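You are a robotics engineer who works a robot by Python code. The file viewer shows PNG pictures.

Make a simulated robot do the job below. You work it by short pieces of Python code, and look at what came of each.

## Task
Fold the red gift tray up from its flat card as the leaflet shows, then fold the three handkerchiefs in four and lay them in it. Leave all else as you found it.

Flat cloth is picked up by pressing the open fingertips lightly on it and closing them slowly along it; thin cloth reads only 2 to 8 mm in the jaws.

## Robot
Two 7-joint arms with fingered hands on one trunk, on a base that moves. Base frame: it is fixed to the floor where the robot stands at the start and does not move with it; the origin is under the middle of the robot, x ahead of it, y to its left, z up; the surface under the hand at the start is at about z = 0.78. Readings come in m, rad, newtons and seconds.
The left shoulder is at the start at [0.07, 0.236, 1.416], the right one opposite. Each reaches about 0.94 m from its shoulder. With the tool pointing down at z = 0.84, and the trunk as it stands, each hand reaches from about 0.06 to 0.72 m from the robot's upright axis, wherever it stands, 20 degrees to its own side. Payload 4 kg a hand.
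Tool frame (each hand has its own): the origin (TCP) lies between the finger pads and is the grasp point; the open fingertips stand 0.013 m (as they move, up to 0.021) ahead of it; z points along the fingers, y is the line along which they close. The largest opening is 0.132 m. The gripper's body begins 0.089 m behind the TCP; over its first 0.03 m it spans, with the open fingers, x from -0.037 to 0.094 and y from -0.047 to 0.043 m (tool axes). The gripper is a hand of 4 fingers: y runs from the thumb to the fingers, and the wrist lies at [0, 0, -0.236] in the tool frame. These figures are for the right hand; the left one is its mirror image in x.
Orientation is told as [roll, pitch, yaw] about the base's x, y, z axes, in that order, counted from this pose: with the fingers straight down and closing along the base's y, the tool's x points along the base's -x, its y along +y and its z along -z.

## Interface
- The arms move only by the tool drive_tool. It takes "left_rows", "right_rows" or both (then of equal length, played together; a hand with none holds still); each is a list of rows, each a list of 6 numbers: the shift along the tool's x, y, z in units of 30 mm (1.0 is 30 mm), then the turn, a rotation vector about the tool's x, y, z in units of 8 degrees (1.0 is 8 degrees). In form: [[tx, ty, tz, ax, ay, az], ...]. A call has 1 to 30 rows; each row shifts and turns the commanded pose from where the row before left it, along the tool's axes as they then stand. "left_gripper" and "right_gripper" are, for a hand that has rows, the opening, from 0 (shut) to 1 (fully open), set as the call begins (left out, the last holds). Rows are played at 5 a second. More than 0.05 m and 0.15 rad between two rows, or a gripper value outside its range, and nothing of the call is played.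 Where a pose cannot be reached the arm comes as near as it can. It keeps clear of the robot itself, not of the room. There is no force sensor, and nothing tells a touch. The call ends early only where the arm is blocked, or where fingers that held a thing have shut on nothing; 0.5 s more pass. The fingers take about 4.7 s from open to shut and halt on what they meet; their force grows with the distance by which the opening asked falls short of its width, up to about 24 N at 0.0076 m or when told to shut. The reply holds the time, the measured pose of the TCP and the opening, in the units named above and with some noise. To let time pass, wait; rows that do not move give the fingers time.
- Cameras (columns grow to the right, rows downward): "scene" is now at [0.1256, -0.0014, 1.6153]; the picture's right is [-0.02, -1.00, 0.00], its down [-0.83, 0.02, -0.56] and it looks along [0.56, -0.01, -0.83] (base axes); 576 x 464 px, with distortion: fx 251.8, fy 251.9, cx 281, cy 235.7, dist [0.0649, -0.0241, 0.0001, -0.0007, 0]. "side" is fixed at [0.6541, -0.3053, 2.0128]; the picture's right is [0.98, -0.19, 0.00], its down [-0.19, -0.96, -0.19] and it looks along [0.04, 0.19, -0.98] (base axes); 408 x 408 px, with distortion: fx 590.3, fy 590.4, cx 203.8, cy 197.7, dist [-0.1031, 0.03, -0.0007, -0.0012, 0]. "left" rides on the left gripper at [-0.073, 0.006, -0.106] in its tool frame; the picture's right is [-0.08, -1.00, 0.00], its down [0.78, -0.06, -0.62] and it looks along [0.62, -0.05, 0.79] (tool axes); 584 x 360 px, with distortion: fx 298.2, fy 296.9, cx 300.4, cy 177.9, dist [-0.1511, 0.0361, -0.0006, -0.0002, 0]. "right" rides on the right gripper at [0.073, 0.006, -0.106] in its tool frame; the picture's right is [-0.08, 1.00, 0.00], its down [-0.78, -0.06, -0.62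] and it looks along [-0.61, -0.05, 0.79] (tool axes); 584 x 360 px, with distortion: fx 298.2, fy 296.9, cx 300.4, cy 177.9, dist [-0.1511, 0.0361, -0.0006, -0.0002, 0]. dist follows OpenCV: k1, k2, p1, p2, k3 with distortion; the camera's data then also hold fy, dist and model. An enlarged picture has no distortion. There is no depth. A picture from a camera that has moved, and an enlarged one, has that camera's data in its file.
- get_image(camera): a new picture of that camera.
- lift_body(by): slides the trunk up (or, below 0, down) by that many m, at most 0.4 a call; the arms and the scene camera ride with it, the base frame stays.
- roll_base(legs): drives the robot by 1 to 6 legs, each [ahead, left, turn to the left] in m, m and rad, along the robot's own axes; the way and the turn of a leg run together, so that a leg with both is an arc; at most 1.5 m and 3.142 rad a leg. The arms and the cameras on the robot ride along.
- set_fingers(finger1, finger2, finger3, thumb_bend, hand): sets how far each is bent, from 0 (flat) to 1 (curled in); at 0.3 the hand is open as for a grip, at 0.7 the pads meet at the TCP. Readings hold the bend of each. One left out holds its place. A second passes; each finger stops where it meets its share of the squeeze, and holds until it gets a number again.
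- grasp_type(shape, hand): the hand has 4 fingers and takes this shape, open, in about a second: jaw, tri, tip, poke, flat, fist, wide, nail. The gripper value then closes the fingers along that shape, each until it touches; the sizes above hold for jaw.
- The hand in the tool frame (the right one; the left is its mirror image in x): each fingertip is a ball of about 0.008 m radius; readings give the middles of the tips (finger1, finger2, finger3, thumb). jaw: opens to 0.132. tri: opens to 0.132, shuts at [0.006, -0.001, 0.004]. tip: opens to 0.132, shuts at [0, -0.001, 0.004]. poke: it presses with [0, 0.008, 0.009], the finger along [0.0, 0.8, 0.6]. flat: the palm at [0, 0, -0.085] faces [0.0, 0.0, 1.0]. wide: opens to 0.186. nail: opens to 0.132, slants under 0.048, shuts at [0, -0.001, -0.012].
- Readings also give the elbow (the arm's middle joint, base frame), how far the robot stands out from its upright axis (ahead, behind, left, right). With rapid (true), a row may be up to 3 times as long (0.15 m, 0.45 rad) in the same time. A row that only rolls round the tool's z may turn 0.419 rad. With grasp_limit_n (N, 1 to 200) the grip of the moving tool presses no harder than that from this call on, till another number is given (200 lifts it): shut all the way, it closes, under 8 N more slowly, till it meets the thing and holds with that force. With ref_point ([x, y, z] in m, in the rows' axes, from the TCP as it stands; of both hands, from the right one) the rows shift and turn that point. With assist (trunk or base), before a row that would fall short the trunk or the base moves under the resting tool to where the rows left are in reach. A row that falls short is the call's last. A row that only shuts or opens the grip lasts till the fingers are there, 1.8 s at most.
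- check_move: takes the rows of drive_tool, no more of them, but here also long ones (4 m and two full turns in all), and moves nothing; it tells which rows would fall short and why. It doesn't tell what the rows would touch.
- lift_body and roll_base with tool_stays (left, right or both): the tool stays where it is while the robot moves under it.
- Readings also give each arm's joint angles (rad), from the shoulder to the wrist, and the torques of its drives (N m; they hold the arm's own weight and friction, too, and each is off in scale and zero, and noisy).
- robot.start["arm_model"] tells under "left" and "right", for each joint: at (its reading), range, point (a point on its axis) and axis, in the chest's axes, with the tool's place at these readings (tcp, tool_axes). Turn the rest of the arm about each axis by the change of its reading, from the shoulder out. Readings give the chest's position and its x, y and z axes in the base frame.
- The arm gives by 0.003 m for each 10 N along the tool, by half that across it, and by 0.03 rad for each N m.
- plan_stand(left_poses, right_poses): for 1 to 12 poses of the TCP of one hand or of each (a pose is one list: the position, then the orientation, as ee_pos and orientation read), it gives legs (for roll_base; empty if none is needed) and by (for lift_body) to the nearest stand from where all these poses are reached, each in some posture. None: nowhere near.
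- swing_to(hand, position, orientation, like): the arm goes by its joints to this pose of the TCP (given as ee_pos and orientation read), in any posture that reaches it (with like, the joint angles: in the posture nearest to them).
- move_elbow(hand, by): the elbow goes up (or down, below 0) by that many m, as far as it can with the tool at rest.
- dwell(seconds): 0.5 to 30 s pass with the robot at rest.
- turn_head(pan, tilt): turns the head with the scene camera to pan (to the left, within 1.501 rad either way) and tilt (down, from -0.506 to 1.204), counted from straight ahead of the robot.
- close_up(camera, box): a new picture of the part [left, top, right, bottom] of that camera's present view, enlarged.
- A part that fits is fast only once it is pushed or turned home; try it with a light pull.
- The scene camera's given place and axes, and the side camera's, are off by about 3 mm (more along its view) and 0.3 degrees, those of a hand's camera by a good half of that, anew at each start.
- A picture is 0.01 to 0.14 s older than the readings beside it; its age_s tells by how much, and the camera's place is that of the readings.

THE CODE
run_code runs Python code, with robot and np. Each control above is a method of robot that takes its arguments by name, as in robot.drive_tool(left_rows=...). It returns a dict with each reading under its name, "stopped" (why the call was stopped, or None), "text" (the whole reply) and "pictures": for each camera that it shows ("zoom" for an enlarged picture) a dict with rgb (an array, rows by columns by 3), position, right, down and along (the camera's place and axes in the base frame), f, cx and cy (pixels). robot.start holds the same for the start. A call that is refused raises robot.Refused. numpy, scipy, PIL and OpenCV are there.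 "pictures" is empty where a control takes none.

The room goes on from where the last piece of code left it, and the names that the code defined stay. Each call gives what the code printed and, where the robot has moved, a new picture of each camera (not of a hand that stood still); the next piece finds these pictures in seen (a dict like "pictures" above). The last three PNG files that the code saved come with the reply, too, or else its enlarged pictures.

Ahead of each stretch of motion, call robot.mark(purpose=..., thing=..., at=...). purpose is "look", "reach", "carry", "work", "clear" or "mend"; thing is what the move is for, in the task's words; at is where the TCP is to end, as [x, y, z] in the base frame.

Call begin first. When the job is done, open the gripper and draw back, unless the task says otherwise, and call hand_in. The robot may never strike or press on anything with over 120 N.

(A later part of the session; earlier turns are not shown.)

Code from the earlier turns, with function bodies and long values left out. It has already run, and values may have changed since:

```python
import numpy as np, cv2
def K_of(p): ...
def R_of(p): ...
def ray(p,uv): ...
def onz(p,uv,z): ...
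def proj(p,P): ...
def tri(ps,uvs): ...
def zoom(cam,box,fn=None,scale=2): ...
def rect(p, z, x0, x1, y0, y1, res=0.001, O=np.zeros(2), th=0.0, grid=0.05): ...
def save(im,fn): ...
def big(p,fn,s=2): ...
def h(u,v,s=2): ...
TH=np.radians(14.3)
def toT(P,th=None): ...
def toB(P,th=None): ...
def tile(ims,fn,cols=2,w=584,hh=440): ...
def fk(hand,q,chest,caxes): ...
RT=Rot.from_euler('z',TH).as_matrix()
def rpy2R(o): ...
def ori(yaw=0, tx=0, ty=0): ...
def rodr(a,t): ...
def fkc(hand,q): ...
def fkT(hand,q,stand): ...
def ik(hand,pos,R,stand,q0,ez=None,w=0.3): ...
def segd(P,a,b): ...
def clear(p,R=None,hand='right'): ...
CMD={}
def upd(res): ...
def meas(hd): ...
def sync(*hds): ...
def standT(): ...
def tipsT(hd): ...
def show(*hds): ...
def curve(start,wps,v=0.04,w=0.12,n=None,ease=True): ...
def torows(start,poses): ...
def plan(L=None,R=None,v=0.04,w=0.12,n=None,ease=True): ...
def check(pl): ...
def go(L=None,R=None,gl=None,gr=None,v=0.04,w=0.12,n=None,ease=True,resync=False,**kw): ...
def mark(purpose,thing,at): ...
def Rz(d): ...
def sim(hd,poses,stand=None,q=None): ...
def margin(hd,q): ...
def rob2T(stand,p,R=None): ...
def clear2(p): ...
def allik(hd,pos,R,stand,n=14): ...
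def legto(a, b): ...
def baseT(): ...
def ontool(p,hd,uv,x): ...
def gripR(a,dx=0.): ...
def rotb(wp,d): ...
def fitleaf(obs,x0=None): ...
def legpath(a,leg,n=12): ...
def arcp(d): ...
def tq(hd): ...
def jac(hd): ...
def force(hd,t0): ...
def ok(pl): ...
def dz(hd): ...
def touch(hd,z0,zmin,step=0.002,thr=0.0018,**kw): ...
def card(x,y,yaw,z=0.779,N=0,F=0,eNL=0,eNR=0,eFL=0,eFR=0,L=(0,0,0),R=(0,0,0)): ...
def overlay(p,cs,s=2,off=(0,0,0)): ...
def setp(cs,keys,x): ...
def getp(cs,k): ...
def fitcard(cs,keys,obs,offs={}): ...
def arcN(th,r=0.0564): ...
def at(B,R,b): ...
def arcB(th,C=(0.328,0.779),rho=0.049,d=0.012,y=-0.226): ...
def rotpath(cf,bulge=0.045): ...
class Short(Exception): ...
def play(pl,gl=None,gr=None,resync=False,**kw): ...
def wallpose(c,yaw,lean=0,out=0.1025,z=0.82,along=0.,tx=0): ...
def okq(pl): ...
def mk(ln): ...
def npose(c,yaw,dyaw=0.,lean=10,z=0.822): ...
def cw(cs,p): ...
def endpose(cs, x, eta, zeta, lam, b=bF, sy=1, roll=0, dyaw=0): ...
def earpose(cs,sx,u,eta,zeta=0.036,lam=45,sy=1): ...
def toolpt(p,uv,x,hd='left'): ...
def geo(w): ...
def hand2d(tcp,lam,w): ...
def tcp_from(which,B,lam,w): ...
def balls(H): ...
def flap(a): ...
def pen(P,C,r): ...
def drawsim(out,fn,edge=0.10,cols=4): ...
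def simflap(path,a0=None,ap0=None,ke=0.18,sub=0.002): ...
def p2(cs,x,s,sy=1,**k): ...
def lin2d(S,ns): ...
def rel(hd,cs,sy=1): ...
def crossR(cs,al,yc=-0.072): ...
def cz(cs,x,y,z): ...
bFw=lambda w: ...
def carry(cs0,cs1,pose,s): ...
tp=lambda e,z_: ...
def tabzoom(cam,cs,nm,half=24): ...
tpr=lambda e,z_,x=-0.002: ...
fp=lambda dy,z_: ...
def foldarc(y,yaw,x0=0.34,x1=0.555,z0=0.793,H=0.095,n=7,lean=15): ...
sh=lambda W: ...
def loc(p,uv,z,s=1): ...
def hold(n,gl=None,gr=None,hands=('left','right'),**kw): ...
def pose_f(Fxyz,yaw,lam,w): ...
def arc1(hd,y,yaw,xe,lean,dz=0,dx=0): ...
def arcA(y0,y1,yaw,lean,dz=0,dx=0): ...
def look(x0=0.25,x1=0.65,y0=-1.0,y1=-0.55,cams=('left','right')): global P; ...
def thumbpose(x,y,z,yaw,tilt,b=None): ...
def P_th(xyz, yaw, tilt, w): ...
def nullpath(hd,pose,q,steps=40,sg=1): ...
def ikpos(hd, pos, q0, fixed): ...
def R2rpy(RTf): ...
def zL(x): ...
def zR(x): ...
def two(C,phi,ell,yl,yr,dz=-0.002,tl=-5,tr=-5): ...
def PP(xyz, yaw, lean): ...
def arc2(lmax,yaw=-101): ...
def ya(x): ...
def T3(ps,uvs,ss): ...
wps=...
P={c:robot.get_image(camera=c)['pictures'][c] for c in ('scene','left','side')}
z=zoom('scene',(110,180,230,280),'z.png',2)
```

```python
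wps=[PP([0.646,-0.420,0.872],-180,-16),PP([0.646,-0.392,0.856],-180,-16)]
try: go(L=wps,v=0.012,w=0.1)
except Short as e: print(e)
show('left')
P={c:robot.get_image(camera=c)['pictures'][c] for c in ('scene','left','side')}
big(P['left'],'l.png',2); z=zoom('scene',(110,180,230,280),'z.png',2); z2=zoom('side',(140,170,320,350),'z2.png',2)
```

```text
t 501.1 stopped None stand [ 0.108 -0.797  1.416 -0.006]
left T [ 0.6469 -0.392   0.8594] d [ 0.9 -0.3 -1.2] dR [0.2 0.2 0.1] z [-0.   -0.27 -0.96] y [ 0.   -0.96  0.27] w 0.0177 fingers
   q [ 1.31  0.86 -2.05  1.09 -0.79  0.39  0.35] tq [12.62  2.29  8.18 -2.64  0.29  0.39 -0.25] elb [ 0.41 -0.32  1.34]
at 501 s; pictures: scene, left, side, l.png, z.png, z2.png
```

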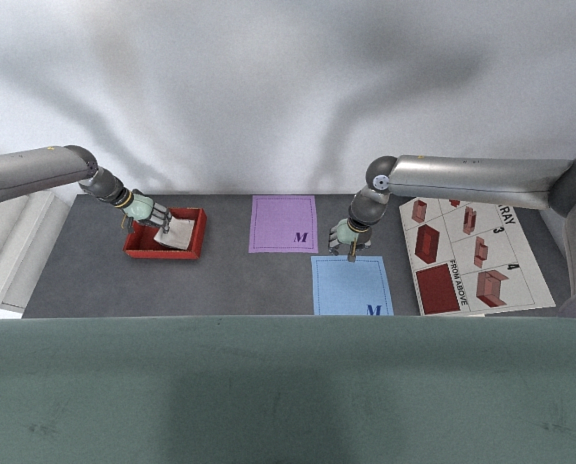

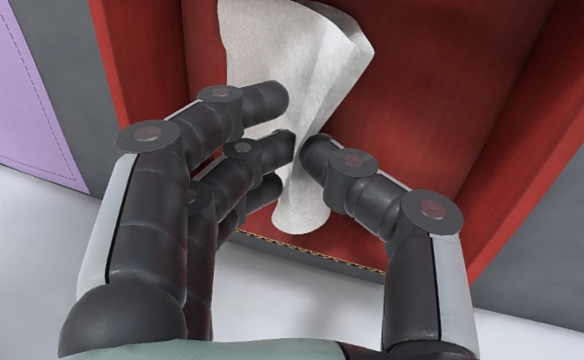

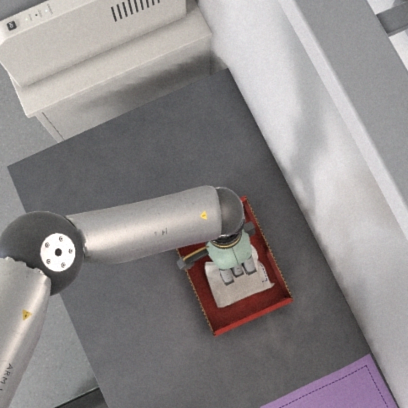

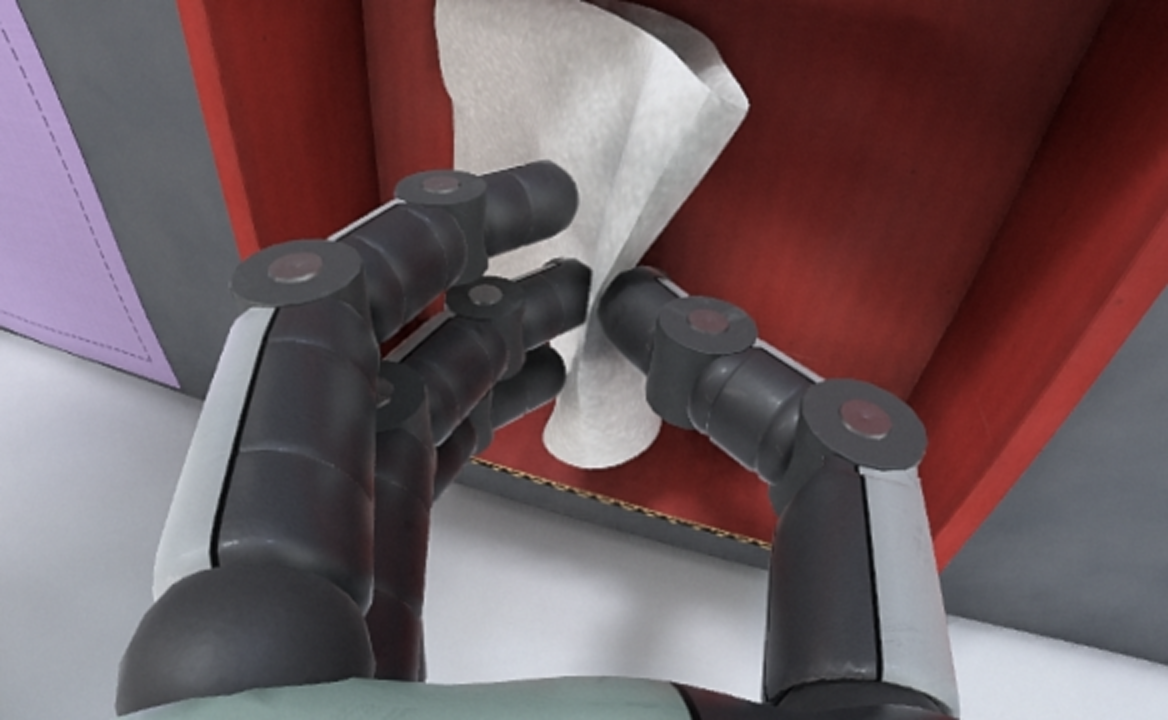

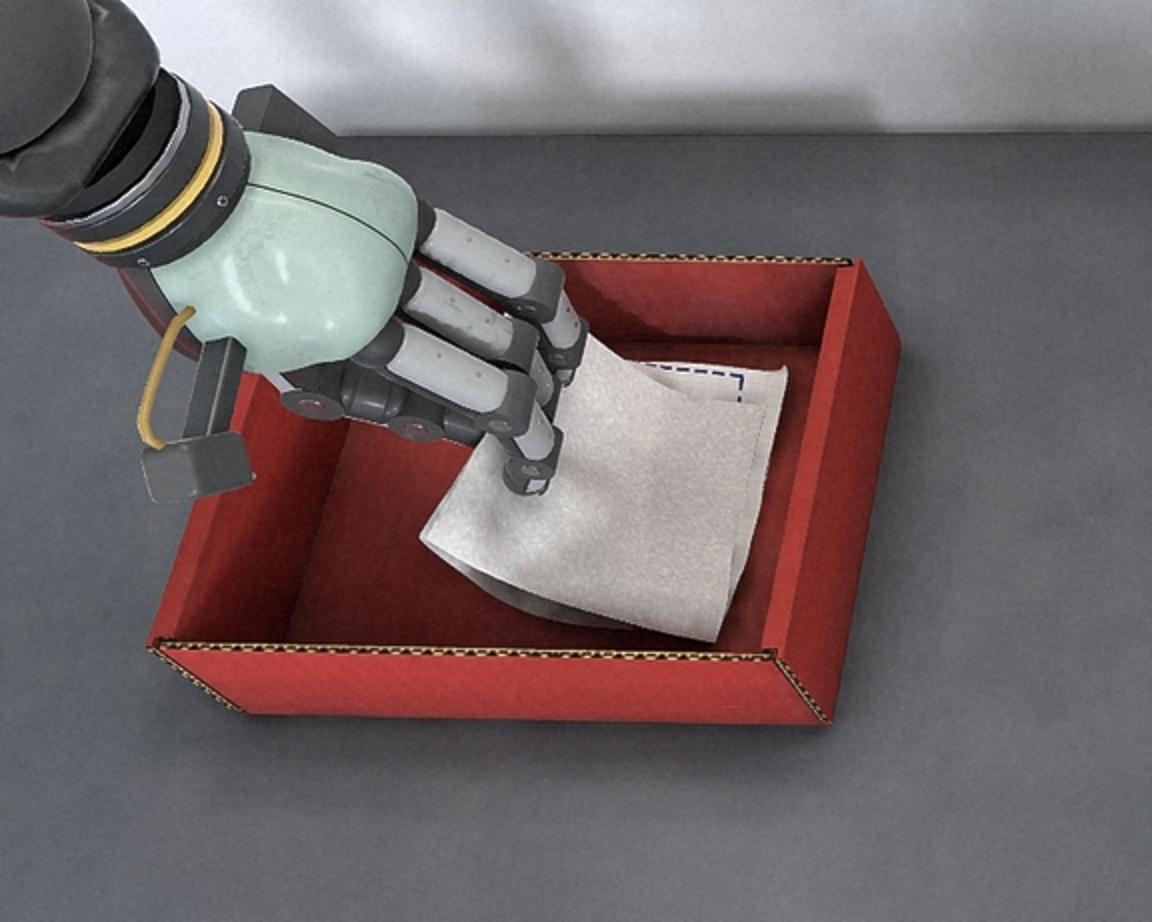

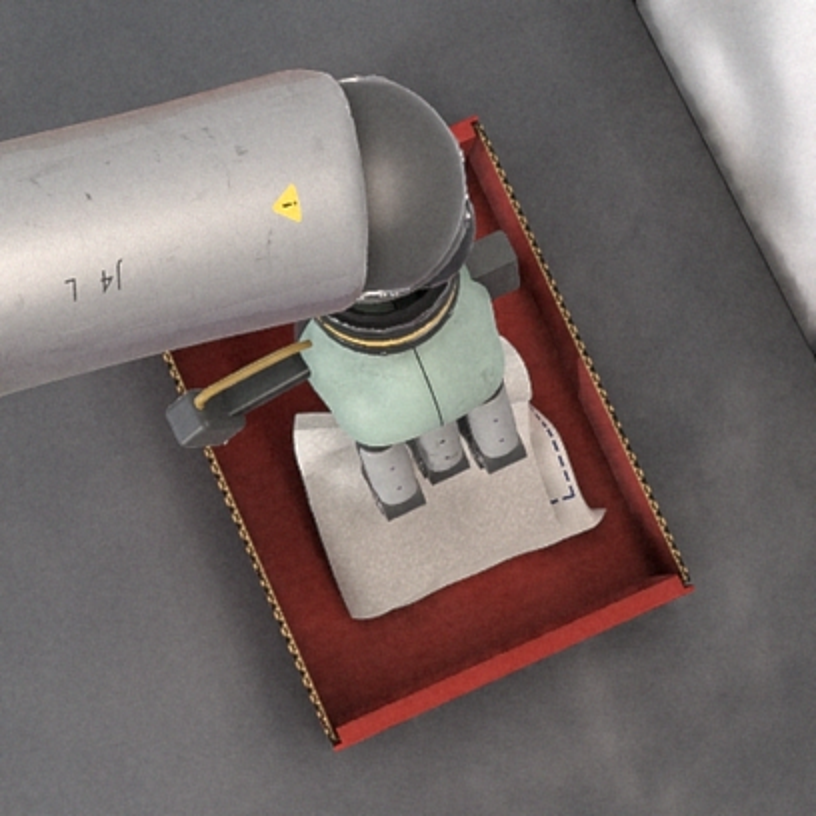

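```python
for uv in [(716,640),(785,368),(765,405)]: print(np.round(loc(z,uv,0.783,2),4))
for uv in [(357,616),(603,512)]: print(np.round(loc(z2,uv,0.783,2),4))
for uv in [(340,742),(688,585),(478,122)]: print('rim',np.round(loc(z2,uv,0.842,2),4))
pL,RL=meas('left')
def intool(pic,uv,xpl,s=2,hd='left'):
    p,R=meas(hd); o=R.T@(RT.T@np.array(pic['position'])-p); v=R.T@RT.T@ray(pic,h(*uv,s=s))[0]
    return o+v*(xpl-o[0])/v[0]
for uv in [(866,418),(928,425),(708,320),(757,325),(955,680)]: print(uv,np.round(intool(P['left'],uv,-0.011),4))
# wall in left-hand picture
for uv in [(1168,190),(935,555)]: print('left wall inner top',np.round(loc(P['left'],uv,0.845,2),4))
for uv in [(1110,5),(890,400)]: print('left wall foot',np.round(loc(P['left'],uv,0.783,2),4))
for uv in [(364,5),(378,200)]: print('right wall foot',np.round(loc(P['left'],uv,0.783,2),4))
for uv in [(437,5),(455,160)]: print('hem',np.round(loc(P['left'],uv,0.786,2),4))
```

```text
[ 0.5854 -0.4655  0.783 ]
[ 0.7066 -0.4738  0.783 ]
[ 0.6893 -0.4683  0.783 ]
[ 0.5913 -0.4609  0.783 ]
[ 0.714  -0.4667  0.783 ]
rim [ 0.5601 -0.5058  0.842 ]
rim [ 0.726  -0.5102  0.842 ]
rim [ 0.7333 -0.2864  0.842 ]
(866, 418) [-0.011  -0.0421 -0.0394]
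(928, 425) [-0.011  -0.0529 -0.0404]
(708, 320) [-0.011  -0.0194 -0.0142]
(757, 325) [-0.011  -0.0289 -0.0147]
(955, 680) [-0.011  -0.0386 -0.0819]
left wall inner top [ 0.5999 -0.2916  0.845 ]
left wall inner top [ 0.7122 -0.289   0.845 ]
left wall foot [ 0.5732 -0.2893  0.783 ]
left wall foot [ 0.7065 -0.2992  0.783 ]
right wall foot [ 0.5996 -0.4969  0.783 ]
right wall foot [ 0.6686 -0.5004  0.783 ]
hem [ 0.5977 -0.4685  0.786 ]
hem [ 0.6467 -0.4647  0.786 ]
at 501 s; pictures: none, as the robot has not moved
```

```python
wps=[PP([0.646,-0.375,0.830],-180,-13),PP([0.646,-0.365,0.803],-180,-10)]
try: go(L=wps,v=0.012,w=0.1)
except Short as e: print(e)
show('left')
P={c:robot.get_image(camera=c)['pictures'][c] for c in ('scene','left','side')}
big(P['left'],'l.png',2); z=zoom('scene',(110,180,230,280),'z.png',2); z2=zoom('side',(140,170,320,350),'z2.png',2)
```

```text
t 502.8 stopped None stand [ 0.108 -0.798  1.416 -0.006]
left T [ 0.6465 -0.3649  0.8063] d [ 0.5  0.3 -1.3] dR [-0.   0.2  0. ] z [-0.   -0.17 -0.98] y [ 0.   -0.98  0.17] w 0.0177 fingers
   q [ 1.2   0.75 -2.08  0.9  -0.74  0.38  0.32] tq [12.53  4.03  6.29 -2.5   0.07  0.22 -0.23] elb [ 0.42 -0.35  1.3 ]
at 505 s; pictures: scene, left, side, l.png, z.png, z2.png
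```

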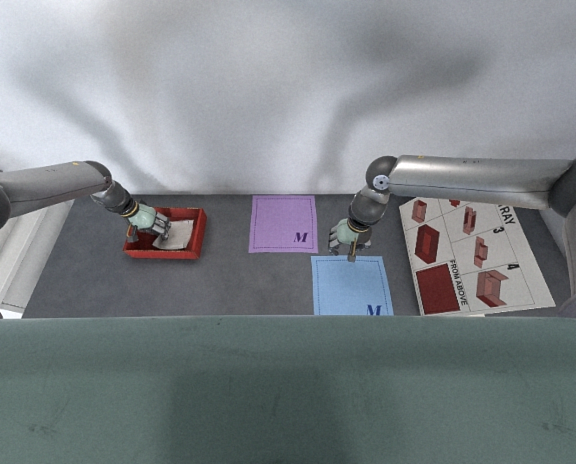

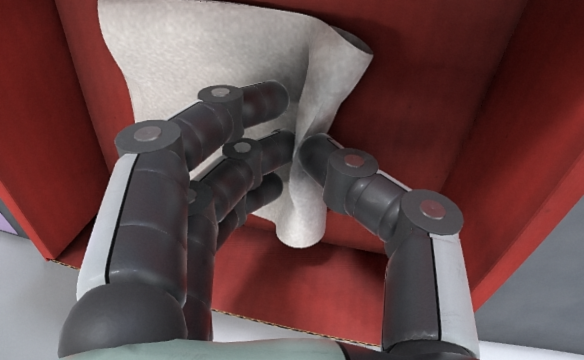

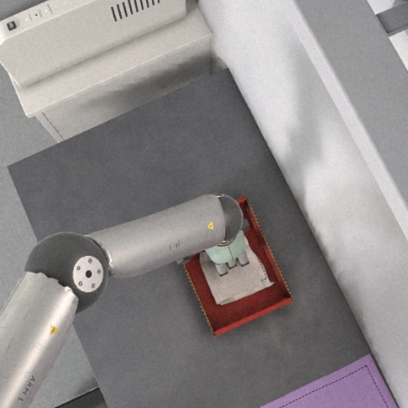

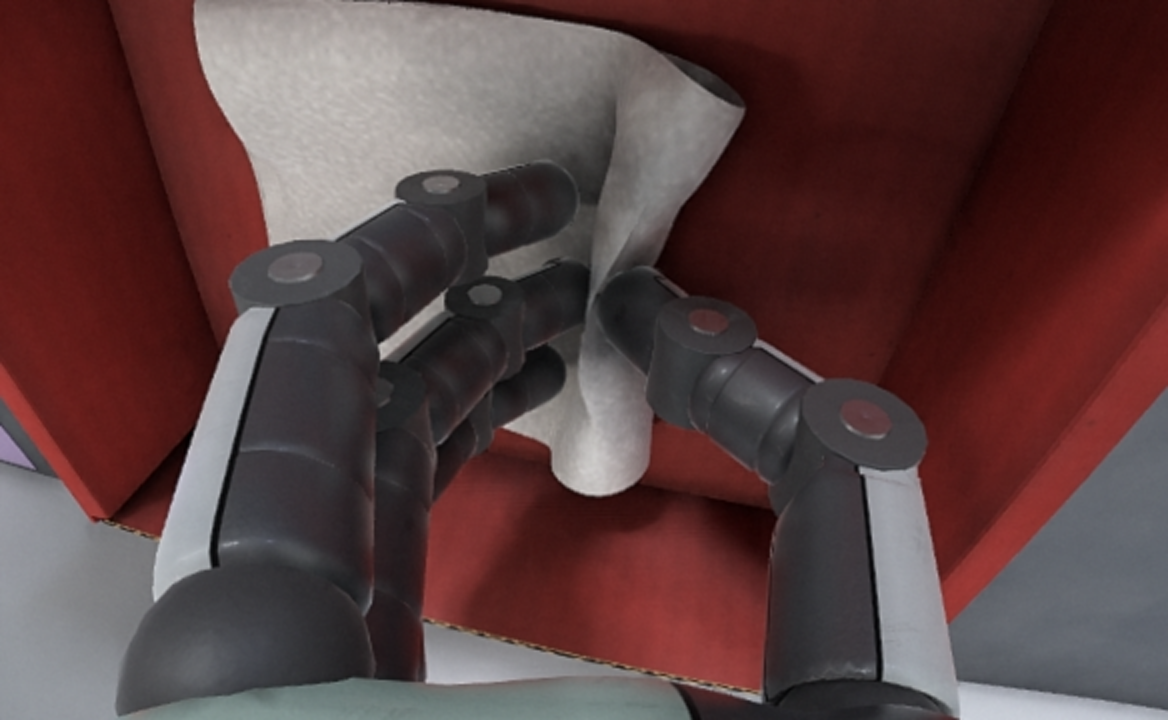

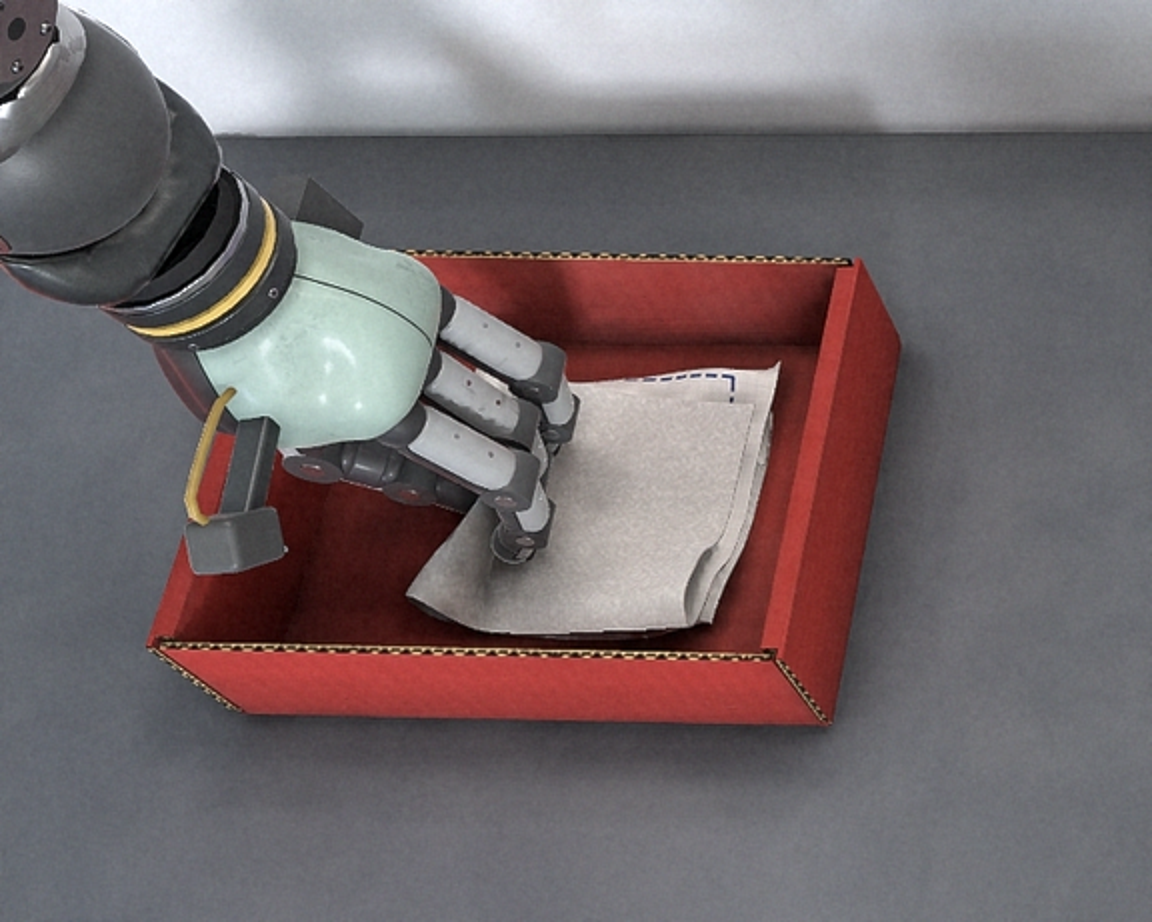

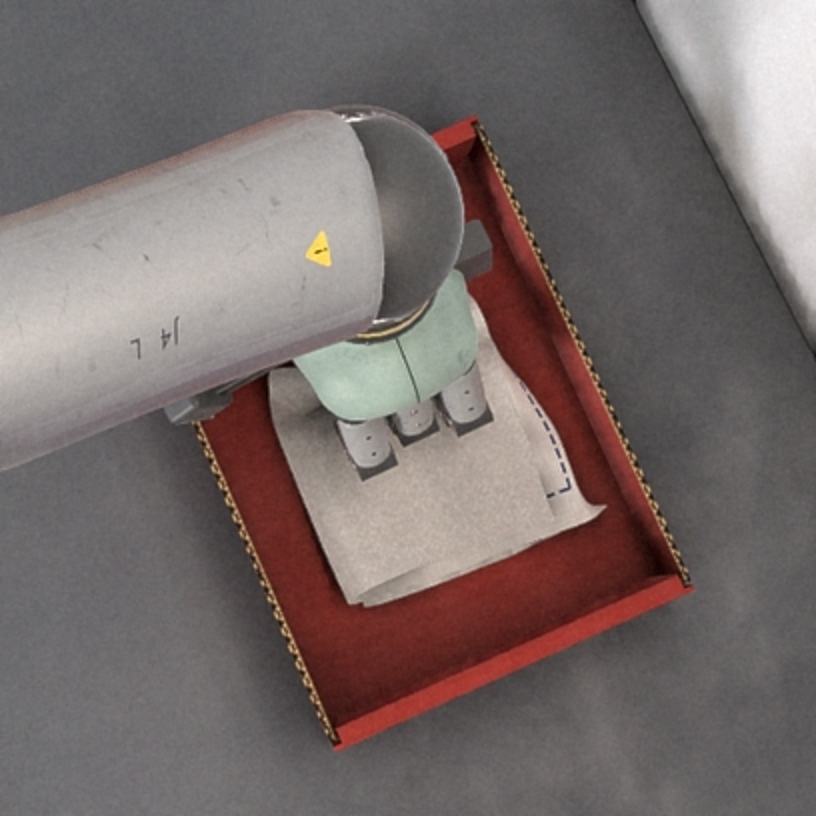

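```python
mark('clear','folded white handkerchief',(0.62,-0.40,0.93))
pl={'left':[PP([0.646,-0.365,0.803],-180,-10)]*2+curve(CMD['left'],[PP([0.646,-0.364,0.812],-180,-8),PP([0.646,-0.364,0.84],-180,-4)],n=6)}
try: play(pl,gl=0.03/0.132)
except Short as e: print(e)
show('left')
try: go(L=[PP([0.64,-0.375,0.90],-175,0),PP([0.58,-0.48,0.94],-150,0)],v=0.03)
except Short as e: print(e)
show('left')
P={c:robot.get_image(camera=c)['pictures'][c] for c in ('scene','left','side')}
big(P['left'],'l.png',2); z=zoom('scene',(110,180,230,280),'z.png',2); z2=zoom('side',(140,170,320,350),'z2.png',2)
```

```text
t 507.5 stopped None stand [ 0.108 -0.798  1.416 -0.006]
left T [ 0.6459 -0.3649  0.8431] d [-0.1 -0.3 -1.5] dR [-0.1  0.2  0. ] z [-0.   -0.07 -1.  ] y [ 0.   -1.    0.07] w 0.0307 jaw
   q [ 1.33  0.81 -2.12  1.11 -0.81  0.21  0.41] tq [13.05  2.16  7.82 -2.89 -0.01  0.32 -0.11] elb [ 0.42 -0.33  1.34]
t 509.7 stopped None stand [ 0.108 -0.798  1.417 -0.006]
left T [ 0.5809 -0.4821  0.9433] d [ 0.4 -1.3 -1.2] dR [0.1 0.1 0. ] z [-0.  0. -1.] y [ 0.5  -0.87 -0.  ] w 0.0307 jaw
   q [ 1.47  0.94 -1.96  1.77 -1.13 -0.14  1.34] tq [11.94  0.85 10.59  0.73 -0.08  0.19 -0.06] elb [ 0.4  -0.3   1.38]
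at 510 s; pictures: scene, left, side, l.png, z.png, z2.png
```

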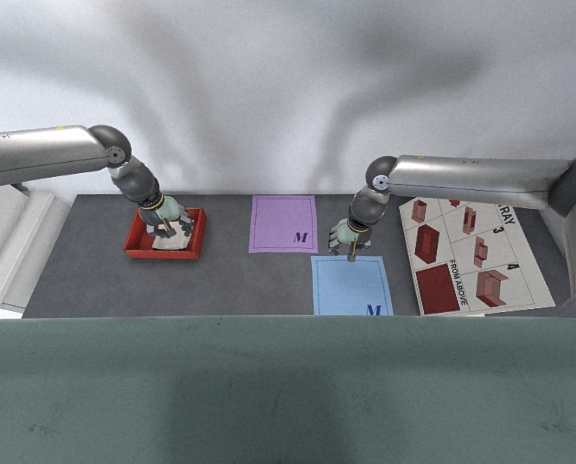

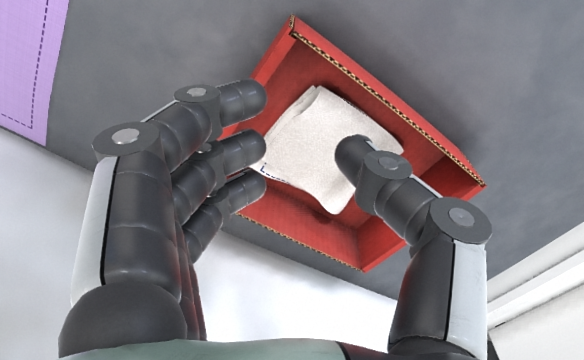

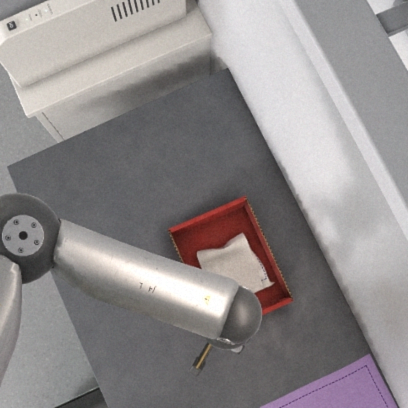

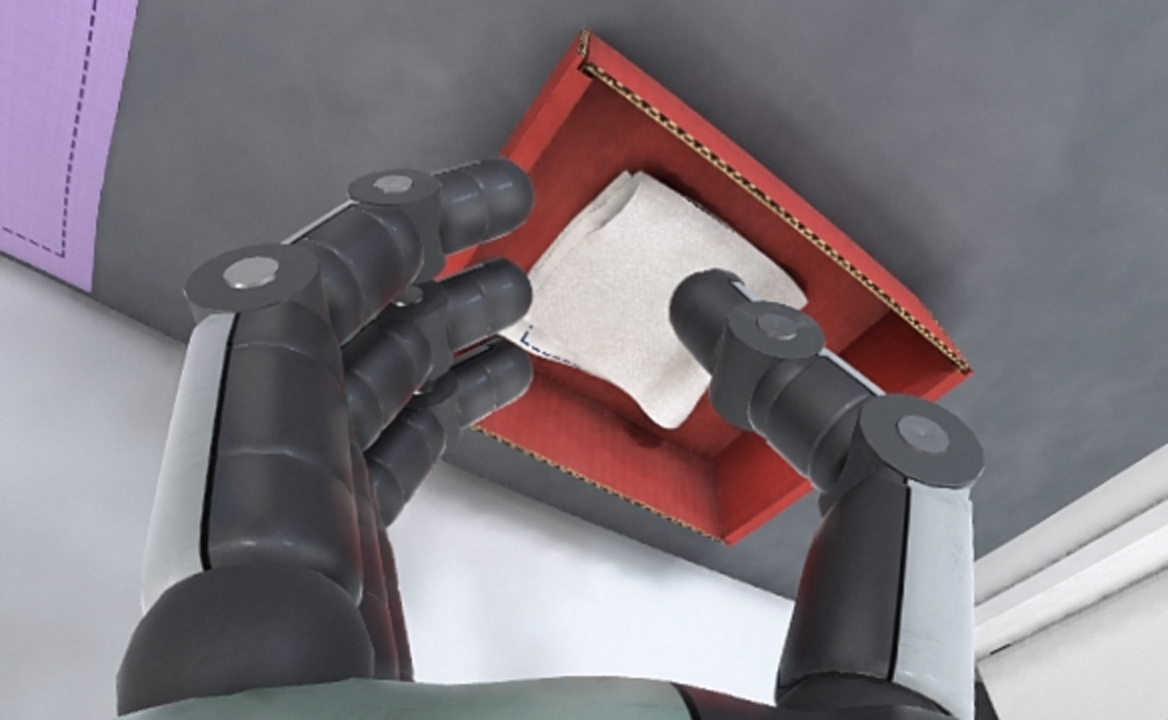

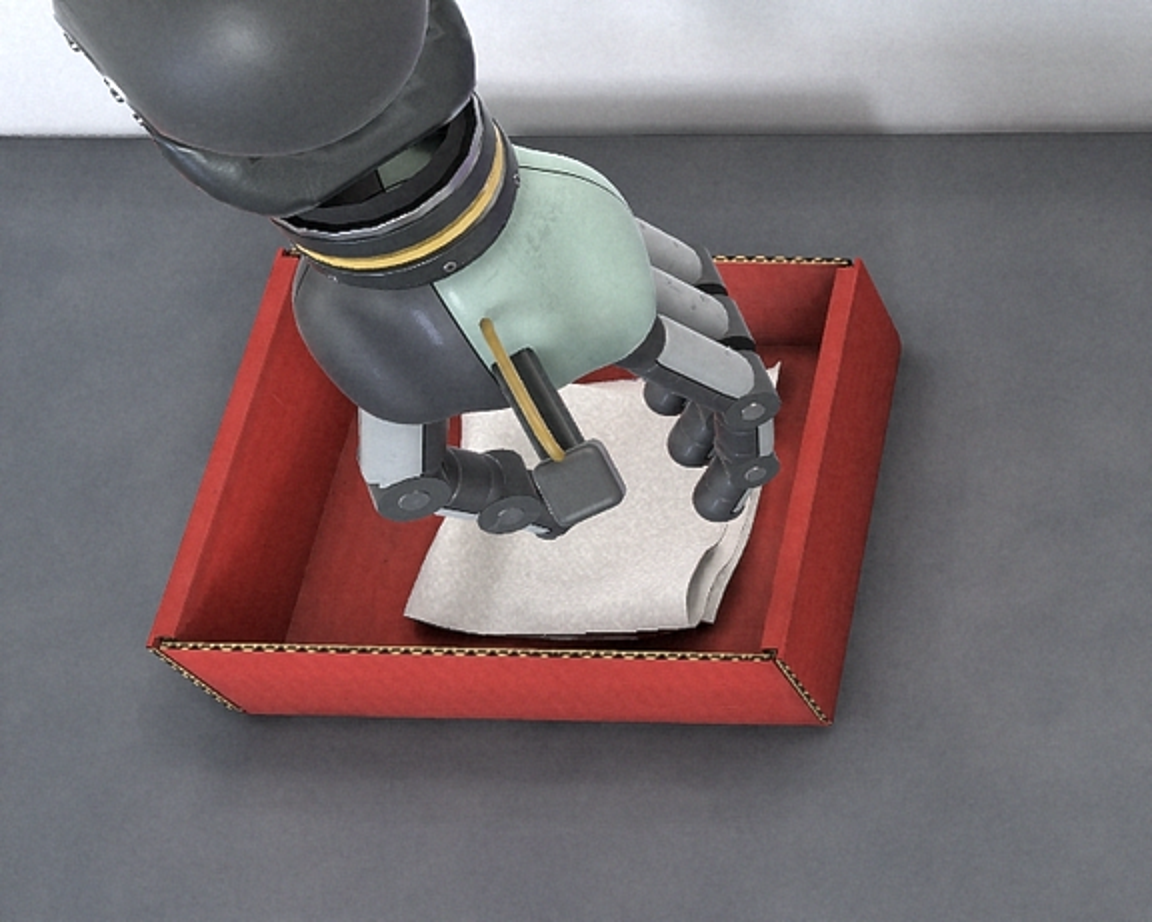

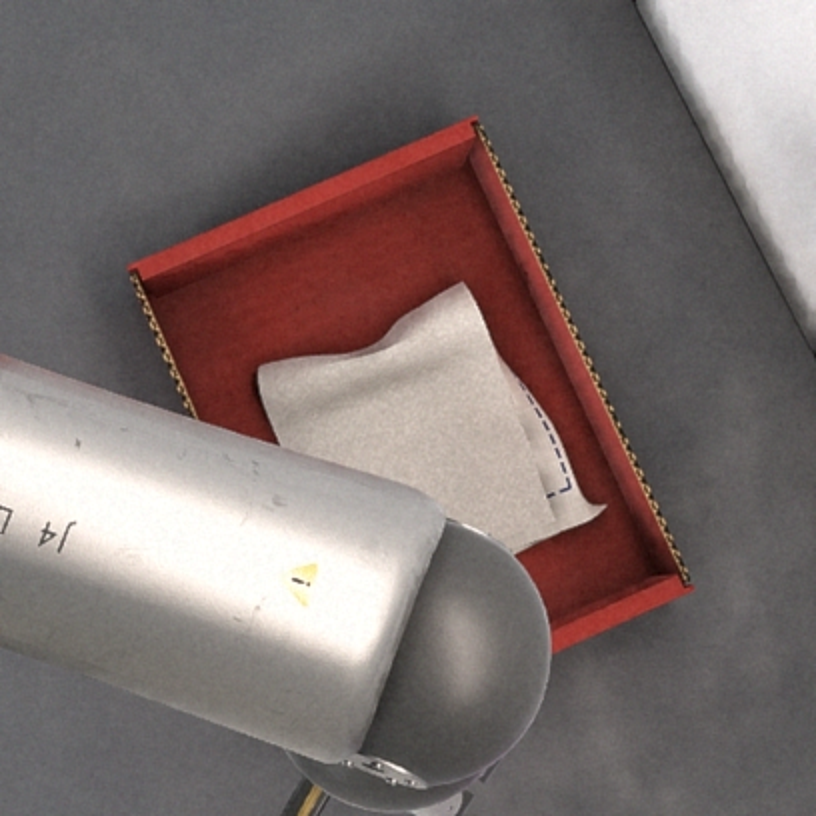

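```python
Ps=robot.get_image(camera='scene')['pictures']['scene']
save(rect(Ps,0.775,0.3,0.86,-1.3,-0.6,res=0.0007,th=TH),'r.png')
for stand in [(0.03,-0.87,1.416,0),(0.03,-0.80,1.416,0)]:
  for yl,yr in [(-0.93,-1.13),(stand[1]+0.1,stand[1]-0.1)]:
    print('stand',stand,yl)
    for hd,y,yaw,q0 in (('left',yl,-102,np.array([1.05,0.39,-2.05,1.81,-0.96,-0.68,2.7])),('right',yr,-78,None)):
        poses=[pose_f([0.338,y,0.787],yaw,-5,0.04),pose_f([0.31,y,0.787],yaw,24,0.04),PP([0.42,y,0.90],yaw,5),PP([0.525,y,0.81],yaw,36)]
        for q,ep,er,pts in sim(hd,poses,stand,q0): print(hd,np.round(q,2),round(ep,4),round(er,3))
```

```text
stand (0.03, -0.87, 1.416, 0) -0.93
left [ 0.92  0.01 -1.86  1.44 -1.22 -0.53  2.79] 0.0 0.0
left [ 0.85 -0.03 -2.17  1.64 -0.97 -1.17  2.98] 0.0 0.0
left [ 1.16  0.01 -1.7   1.41 -1.41 -0.3   2.77] 0.0 0.0
left [ 1.2  -0.4  -2.57  0.47 -1.03  0.92  2.49] 0.0578 0.205
right [ 0.86  0.92 -1.8   1.88 -0.96 -0.57  2.18] 0.0 0.0
right [ 0.56  1.09 -2.07  1.99  0.45 -0.78  1.26] 0.0 0.0
right [ 1.24  0.87 -1.81  1.89 -1.22 -0.29  2.35] 0.0 0.0
right [ 1.17  0.01 -2.57  0.43 -1.25  0.84  1.89] 0.0252 0.093
stand (0.03, -0.87, 1.416, 0) -0.77
left [ 1.05  0.42 -2.04  1.79 -1.02 -0.52  2.69] 0.0 0.0
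left [ 1.05  0.32 -2.57  1.96 -0.14 -1.21  2.45] 0.0 0.0
left [ 1.3   0.43 -1.88  1.79 -1.24 -0.25  2.71] 0.0 0.0
left [ 1.18 -0.2  -2.57  0.46 -1.17  0.89  2.17] 0.0337 0.124
right [ 0.82  0.5  -1.72  1.76 -1.21 -0.66  2.56] 0.0 0.0
right [ 1.05  0.32 -2.57  1.96 -0.14 -1.21  2.45] 0.0 0.0
right [ 1.35  0.41 -1.95  1.8  -1.19 -0.22  2.73] 0.0 0.0
right [ 1.18 -0.2  -2.57  0.46 -1.17  0.89  2.17] 0.0337 0.124
stand (0.03, -0.8, 1.416, 0) -0.93
left [ 0.9  -0.2  -1.86  1.2  -1.22 -0.47  2.77] 0.0 0.0
left [ 0.81 -0.21 -2.13  1.44 -1.03 -1.1   3.  ] 0.0 0.0
left [ 1.11 -0.2  -1.64  1.14 -1.44 -0.34  2.7 ] 0.0 0.0
left [ 1.26 -0.4  -2.57  0.59 -0.81  0.92  2.73] 0.0752 0.263
right [ 0.89  1.08 -1.84  1.85 -0.85 -0.48  2.  ] 0.0 0.0
right [ 0.55  1.24 -2.03  1.95  0.38 -0.6   1.28] 0.0 0.0
right [ 1.28  1.03 -1.87  1.86 -1.16 -0.24  2.16] 0.0 0.0
right [ 1.16  0.11 -2.57  0.41 -1.25  0.82  1.78] 0.0265 0.097
stand (0.03, -0.8, 1.416, 0) -0.7000000000000001
left [ 1.05  0.42 -2.04  1.79 -1.02 -0.52  2.69] 0.0 0.0
left [ 1.05  0.32 -2.57  1.96 -0.14 -1.21  2.45] 0.0 0.0
left [ 1.3   0.43 -1.88  1.79 -1.24 -0.25  2.71] 0.0 0.0
left [ 1.18 -0.2  -2.57  0.46 -1.17  0.89  2.17] 0.0337 0.124
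right [ 0.82  0.5  -1.72  1.76 -1.21 -0.66  2.56] 0.0 0.0
right [ 1.05  0.32 -2.57  1.96 -0.14 -1.21  2.45] 0.0 0.0
right [ 1.35  0.41 -1.95  1.8  -1.19 -0.22  2.73] 0.0 0.0
right [ 1.18 -0.2  -2.57  0.46 -1.17  0.89  2.17] 0.0337 0.124
at 510 s; pictures: r.png
```

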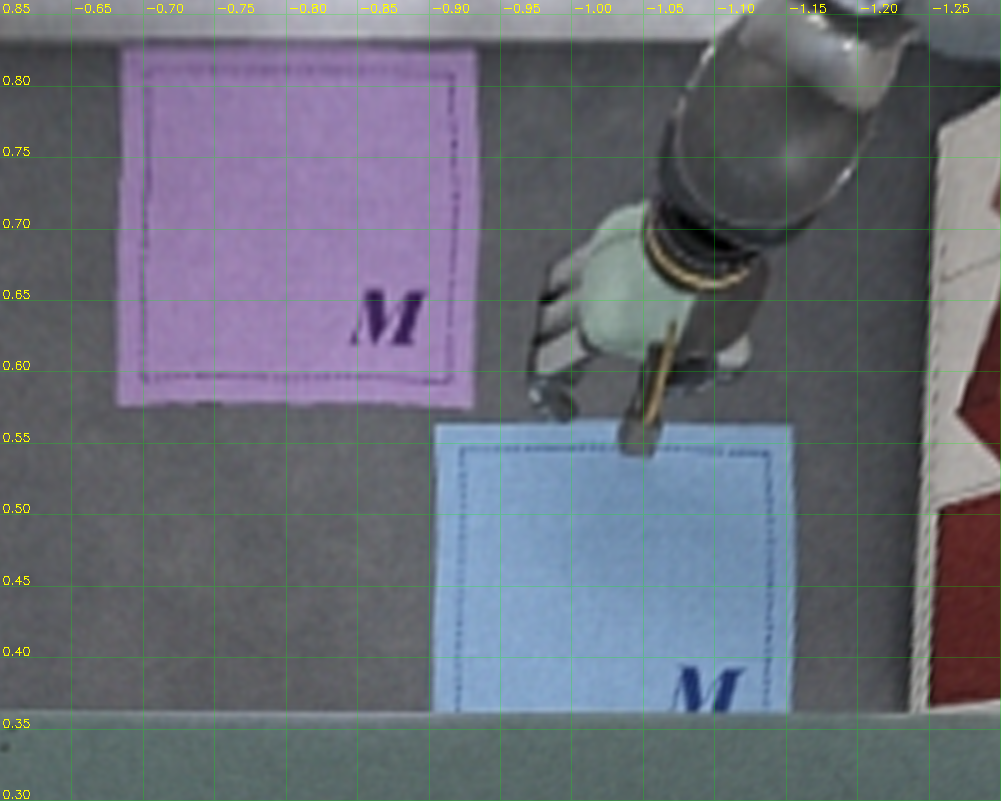

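```python
mark('reach','blue handkerchief',(0.433,-0.965,0.79))
w=0.036
A=pose_f([0.433,-0.938,0.815],0,-5,w); B=pose_f([0.433,-0.938,zR(0.433)+0.004],0,-5,w); C=pose_f([0.433,-0.938,zR(0.433)-0.002],0,-5,w)
pl=plan(R=[A,B],v=0.025); pl['right']+=curve(B,[C],n=2)
play(pl); show('right')
P={c:robot.get_image(camera=c)['pictures'][c] for c in ('scene','right')}
mark('work','blue handkerchief',(0.427,-0.74,0.79))
D1=pose_f([0.427,-0.89,zR(0.43)-0.002],0,-5,w)
try: go(R=[D1],v=0.012)
except Short as e: print(e)
show('right')
look(0.3,0.7,-1.25,-0.6,cams=('right',))
```

```text
t 512.1 stopped None stand [ 0.107 -0.797  1.416 -0.006]
right T [ 0.4325 -0.9612  0.7935] d [-0.5  1.8  1.3] dR [-0.1 -0.   0. ] z [ 0.   -0.09 -1.  ] y [-0.    1.   -0.09] w 0.036 jaw
   q [ 1.02  0.54 -1.96  1.78 -1.07 -0.62  1.2 ] tq [13.44  1.42  5.02  3.2  -0.08 -0.01 -0.05] elb [ 0.43 -1.19  1.24]
t 513.6 stopped None stand [ 0.107 -0.797  1.416 -0.006]
right T [ 0.4263 -0.9135  0.7934] d [-0.7  1.5  1.2] dR [-0.1  0.1  0. ] z [-0.   -0.09 -1.  ] y [-0.    1.   -0.09] w 0.0357 jaw
   q [ 1.    0.41 -1.92  1.73 -1.15 -0.64  1.31] tq [13.25 -0.51  5.68  3.37  0.03 -0.03  0.05] elb [ 0.44 -1.15  1.23]
at 514 s; pictures: scene, right, side, h.png, r.png
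```

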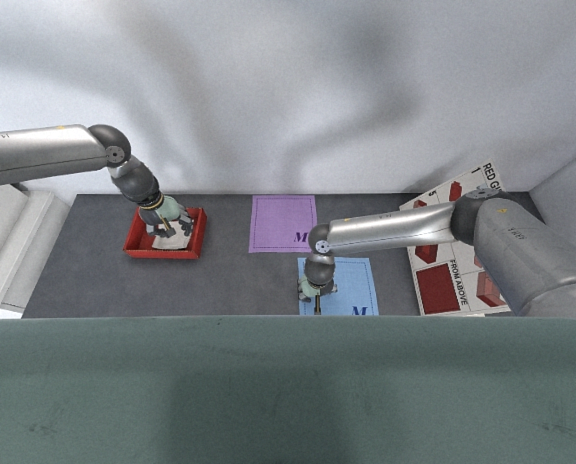

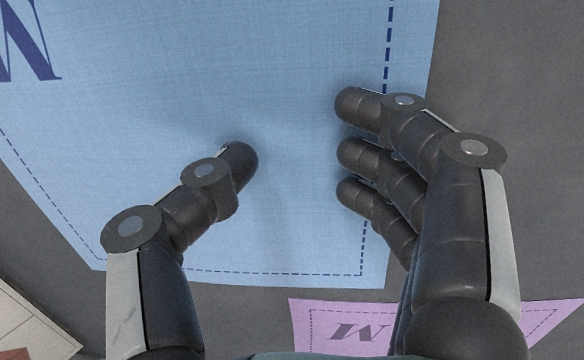

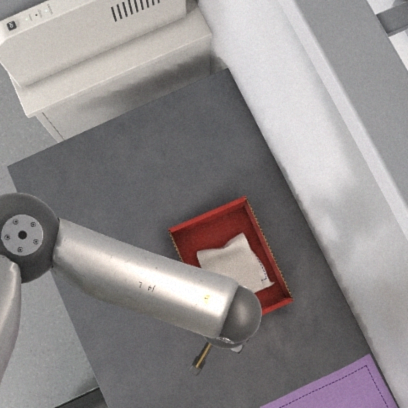

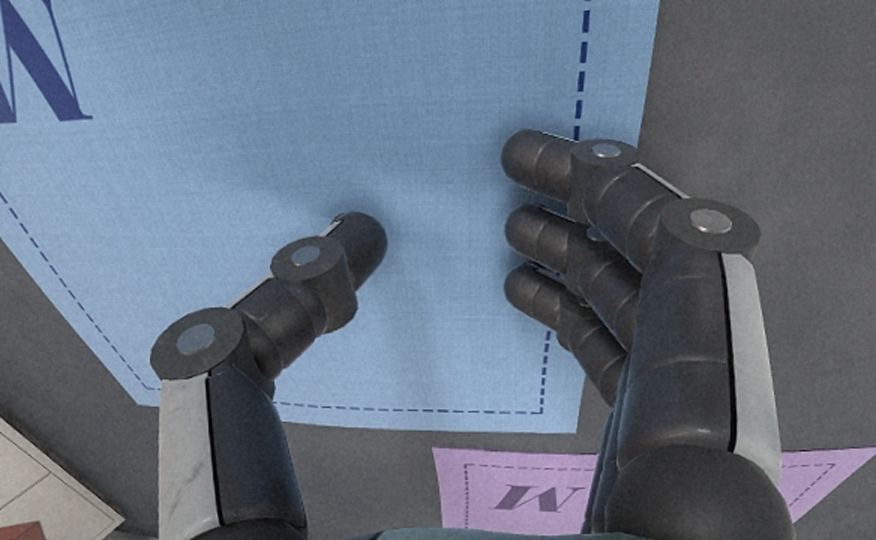

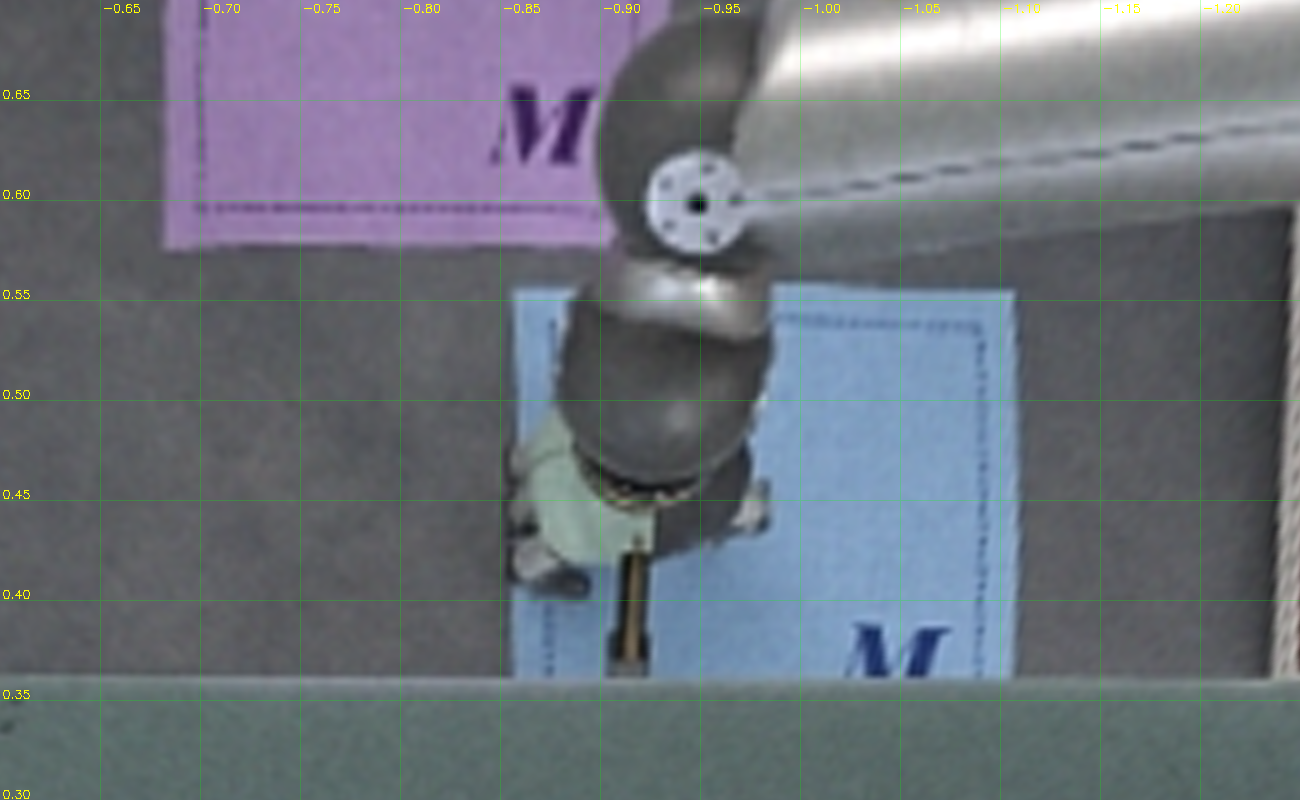

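```python
mark('work','blue handkerchief',(0.404,-0.735,0.79))
D2=pose_f([0.404,-0.712,zR(0.41)-0.002],0,-5,w)
try: go(R=[D2],v=0.016)
except Short as e: print(e)
show('right')
look(0.3,0.7,-1.1,-0.5,cams=('right',))
```

```text
t 516.7 stopped None stand [ 0.107 -0.796  1.416 -0.006]
right T [ 0.4033 -0.7347  0.7929] d [-0.7  2.3  0.9] dR [-0.1  0.1  0. ] z [-0.   -0.09 -1.  ] y [-0.    1.   -0.09] w 0.036 jaw
   q [ 0.92 -0.09 -1.88  1.36 -1.29 -0.6   1.48] tq [12.79 -6.02  5.82  3.4   0.01 -0.02  0.06] elb [ 0.44 -0.98  1.2 ]
at 517 s; pictures: scene, right, side, h.png, r.png
```

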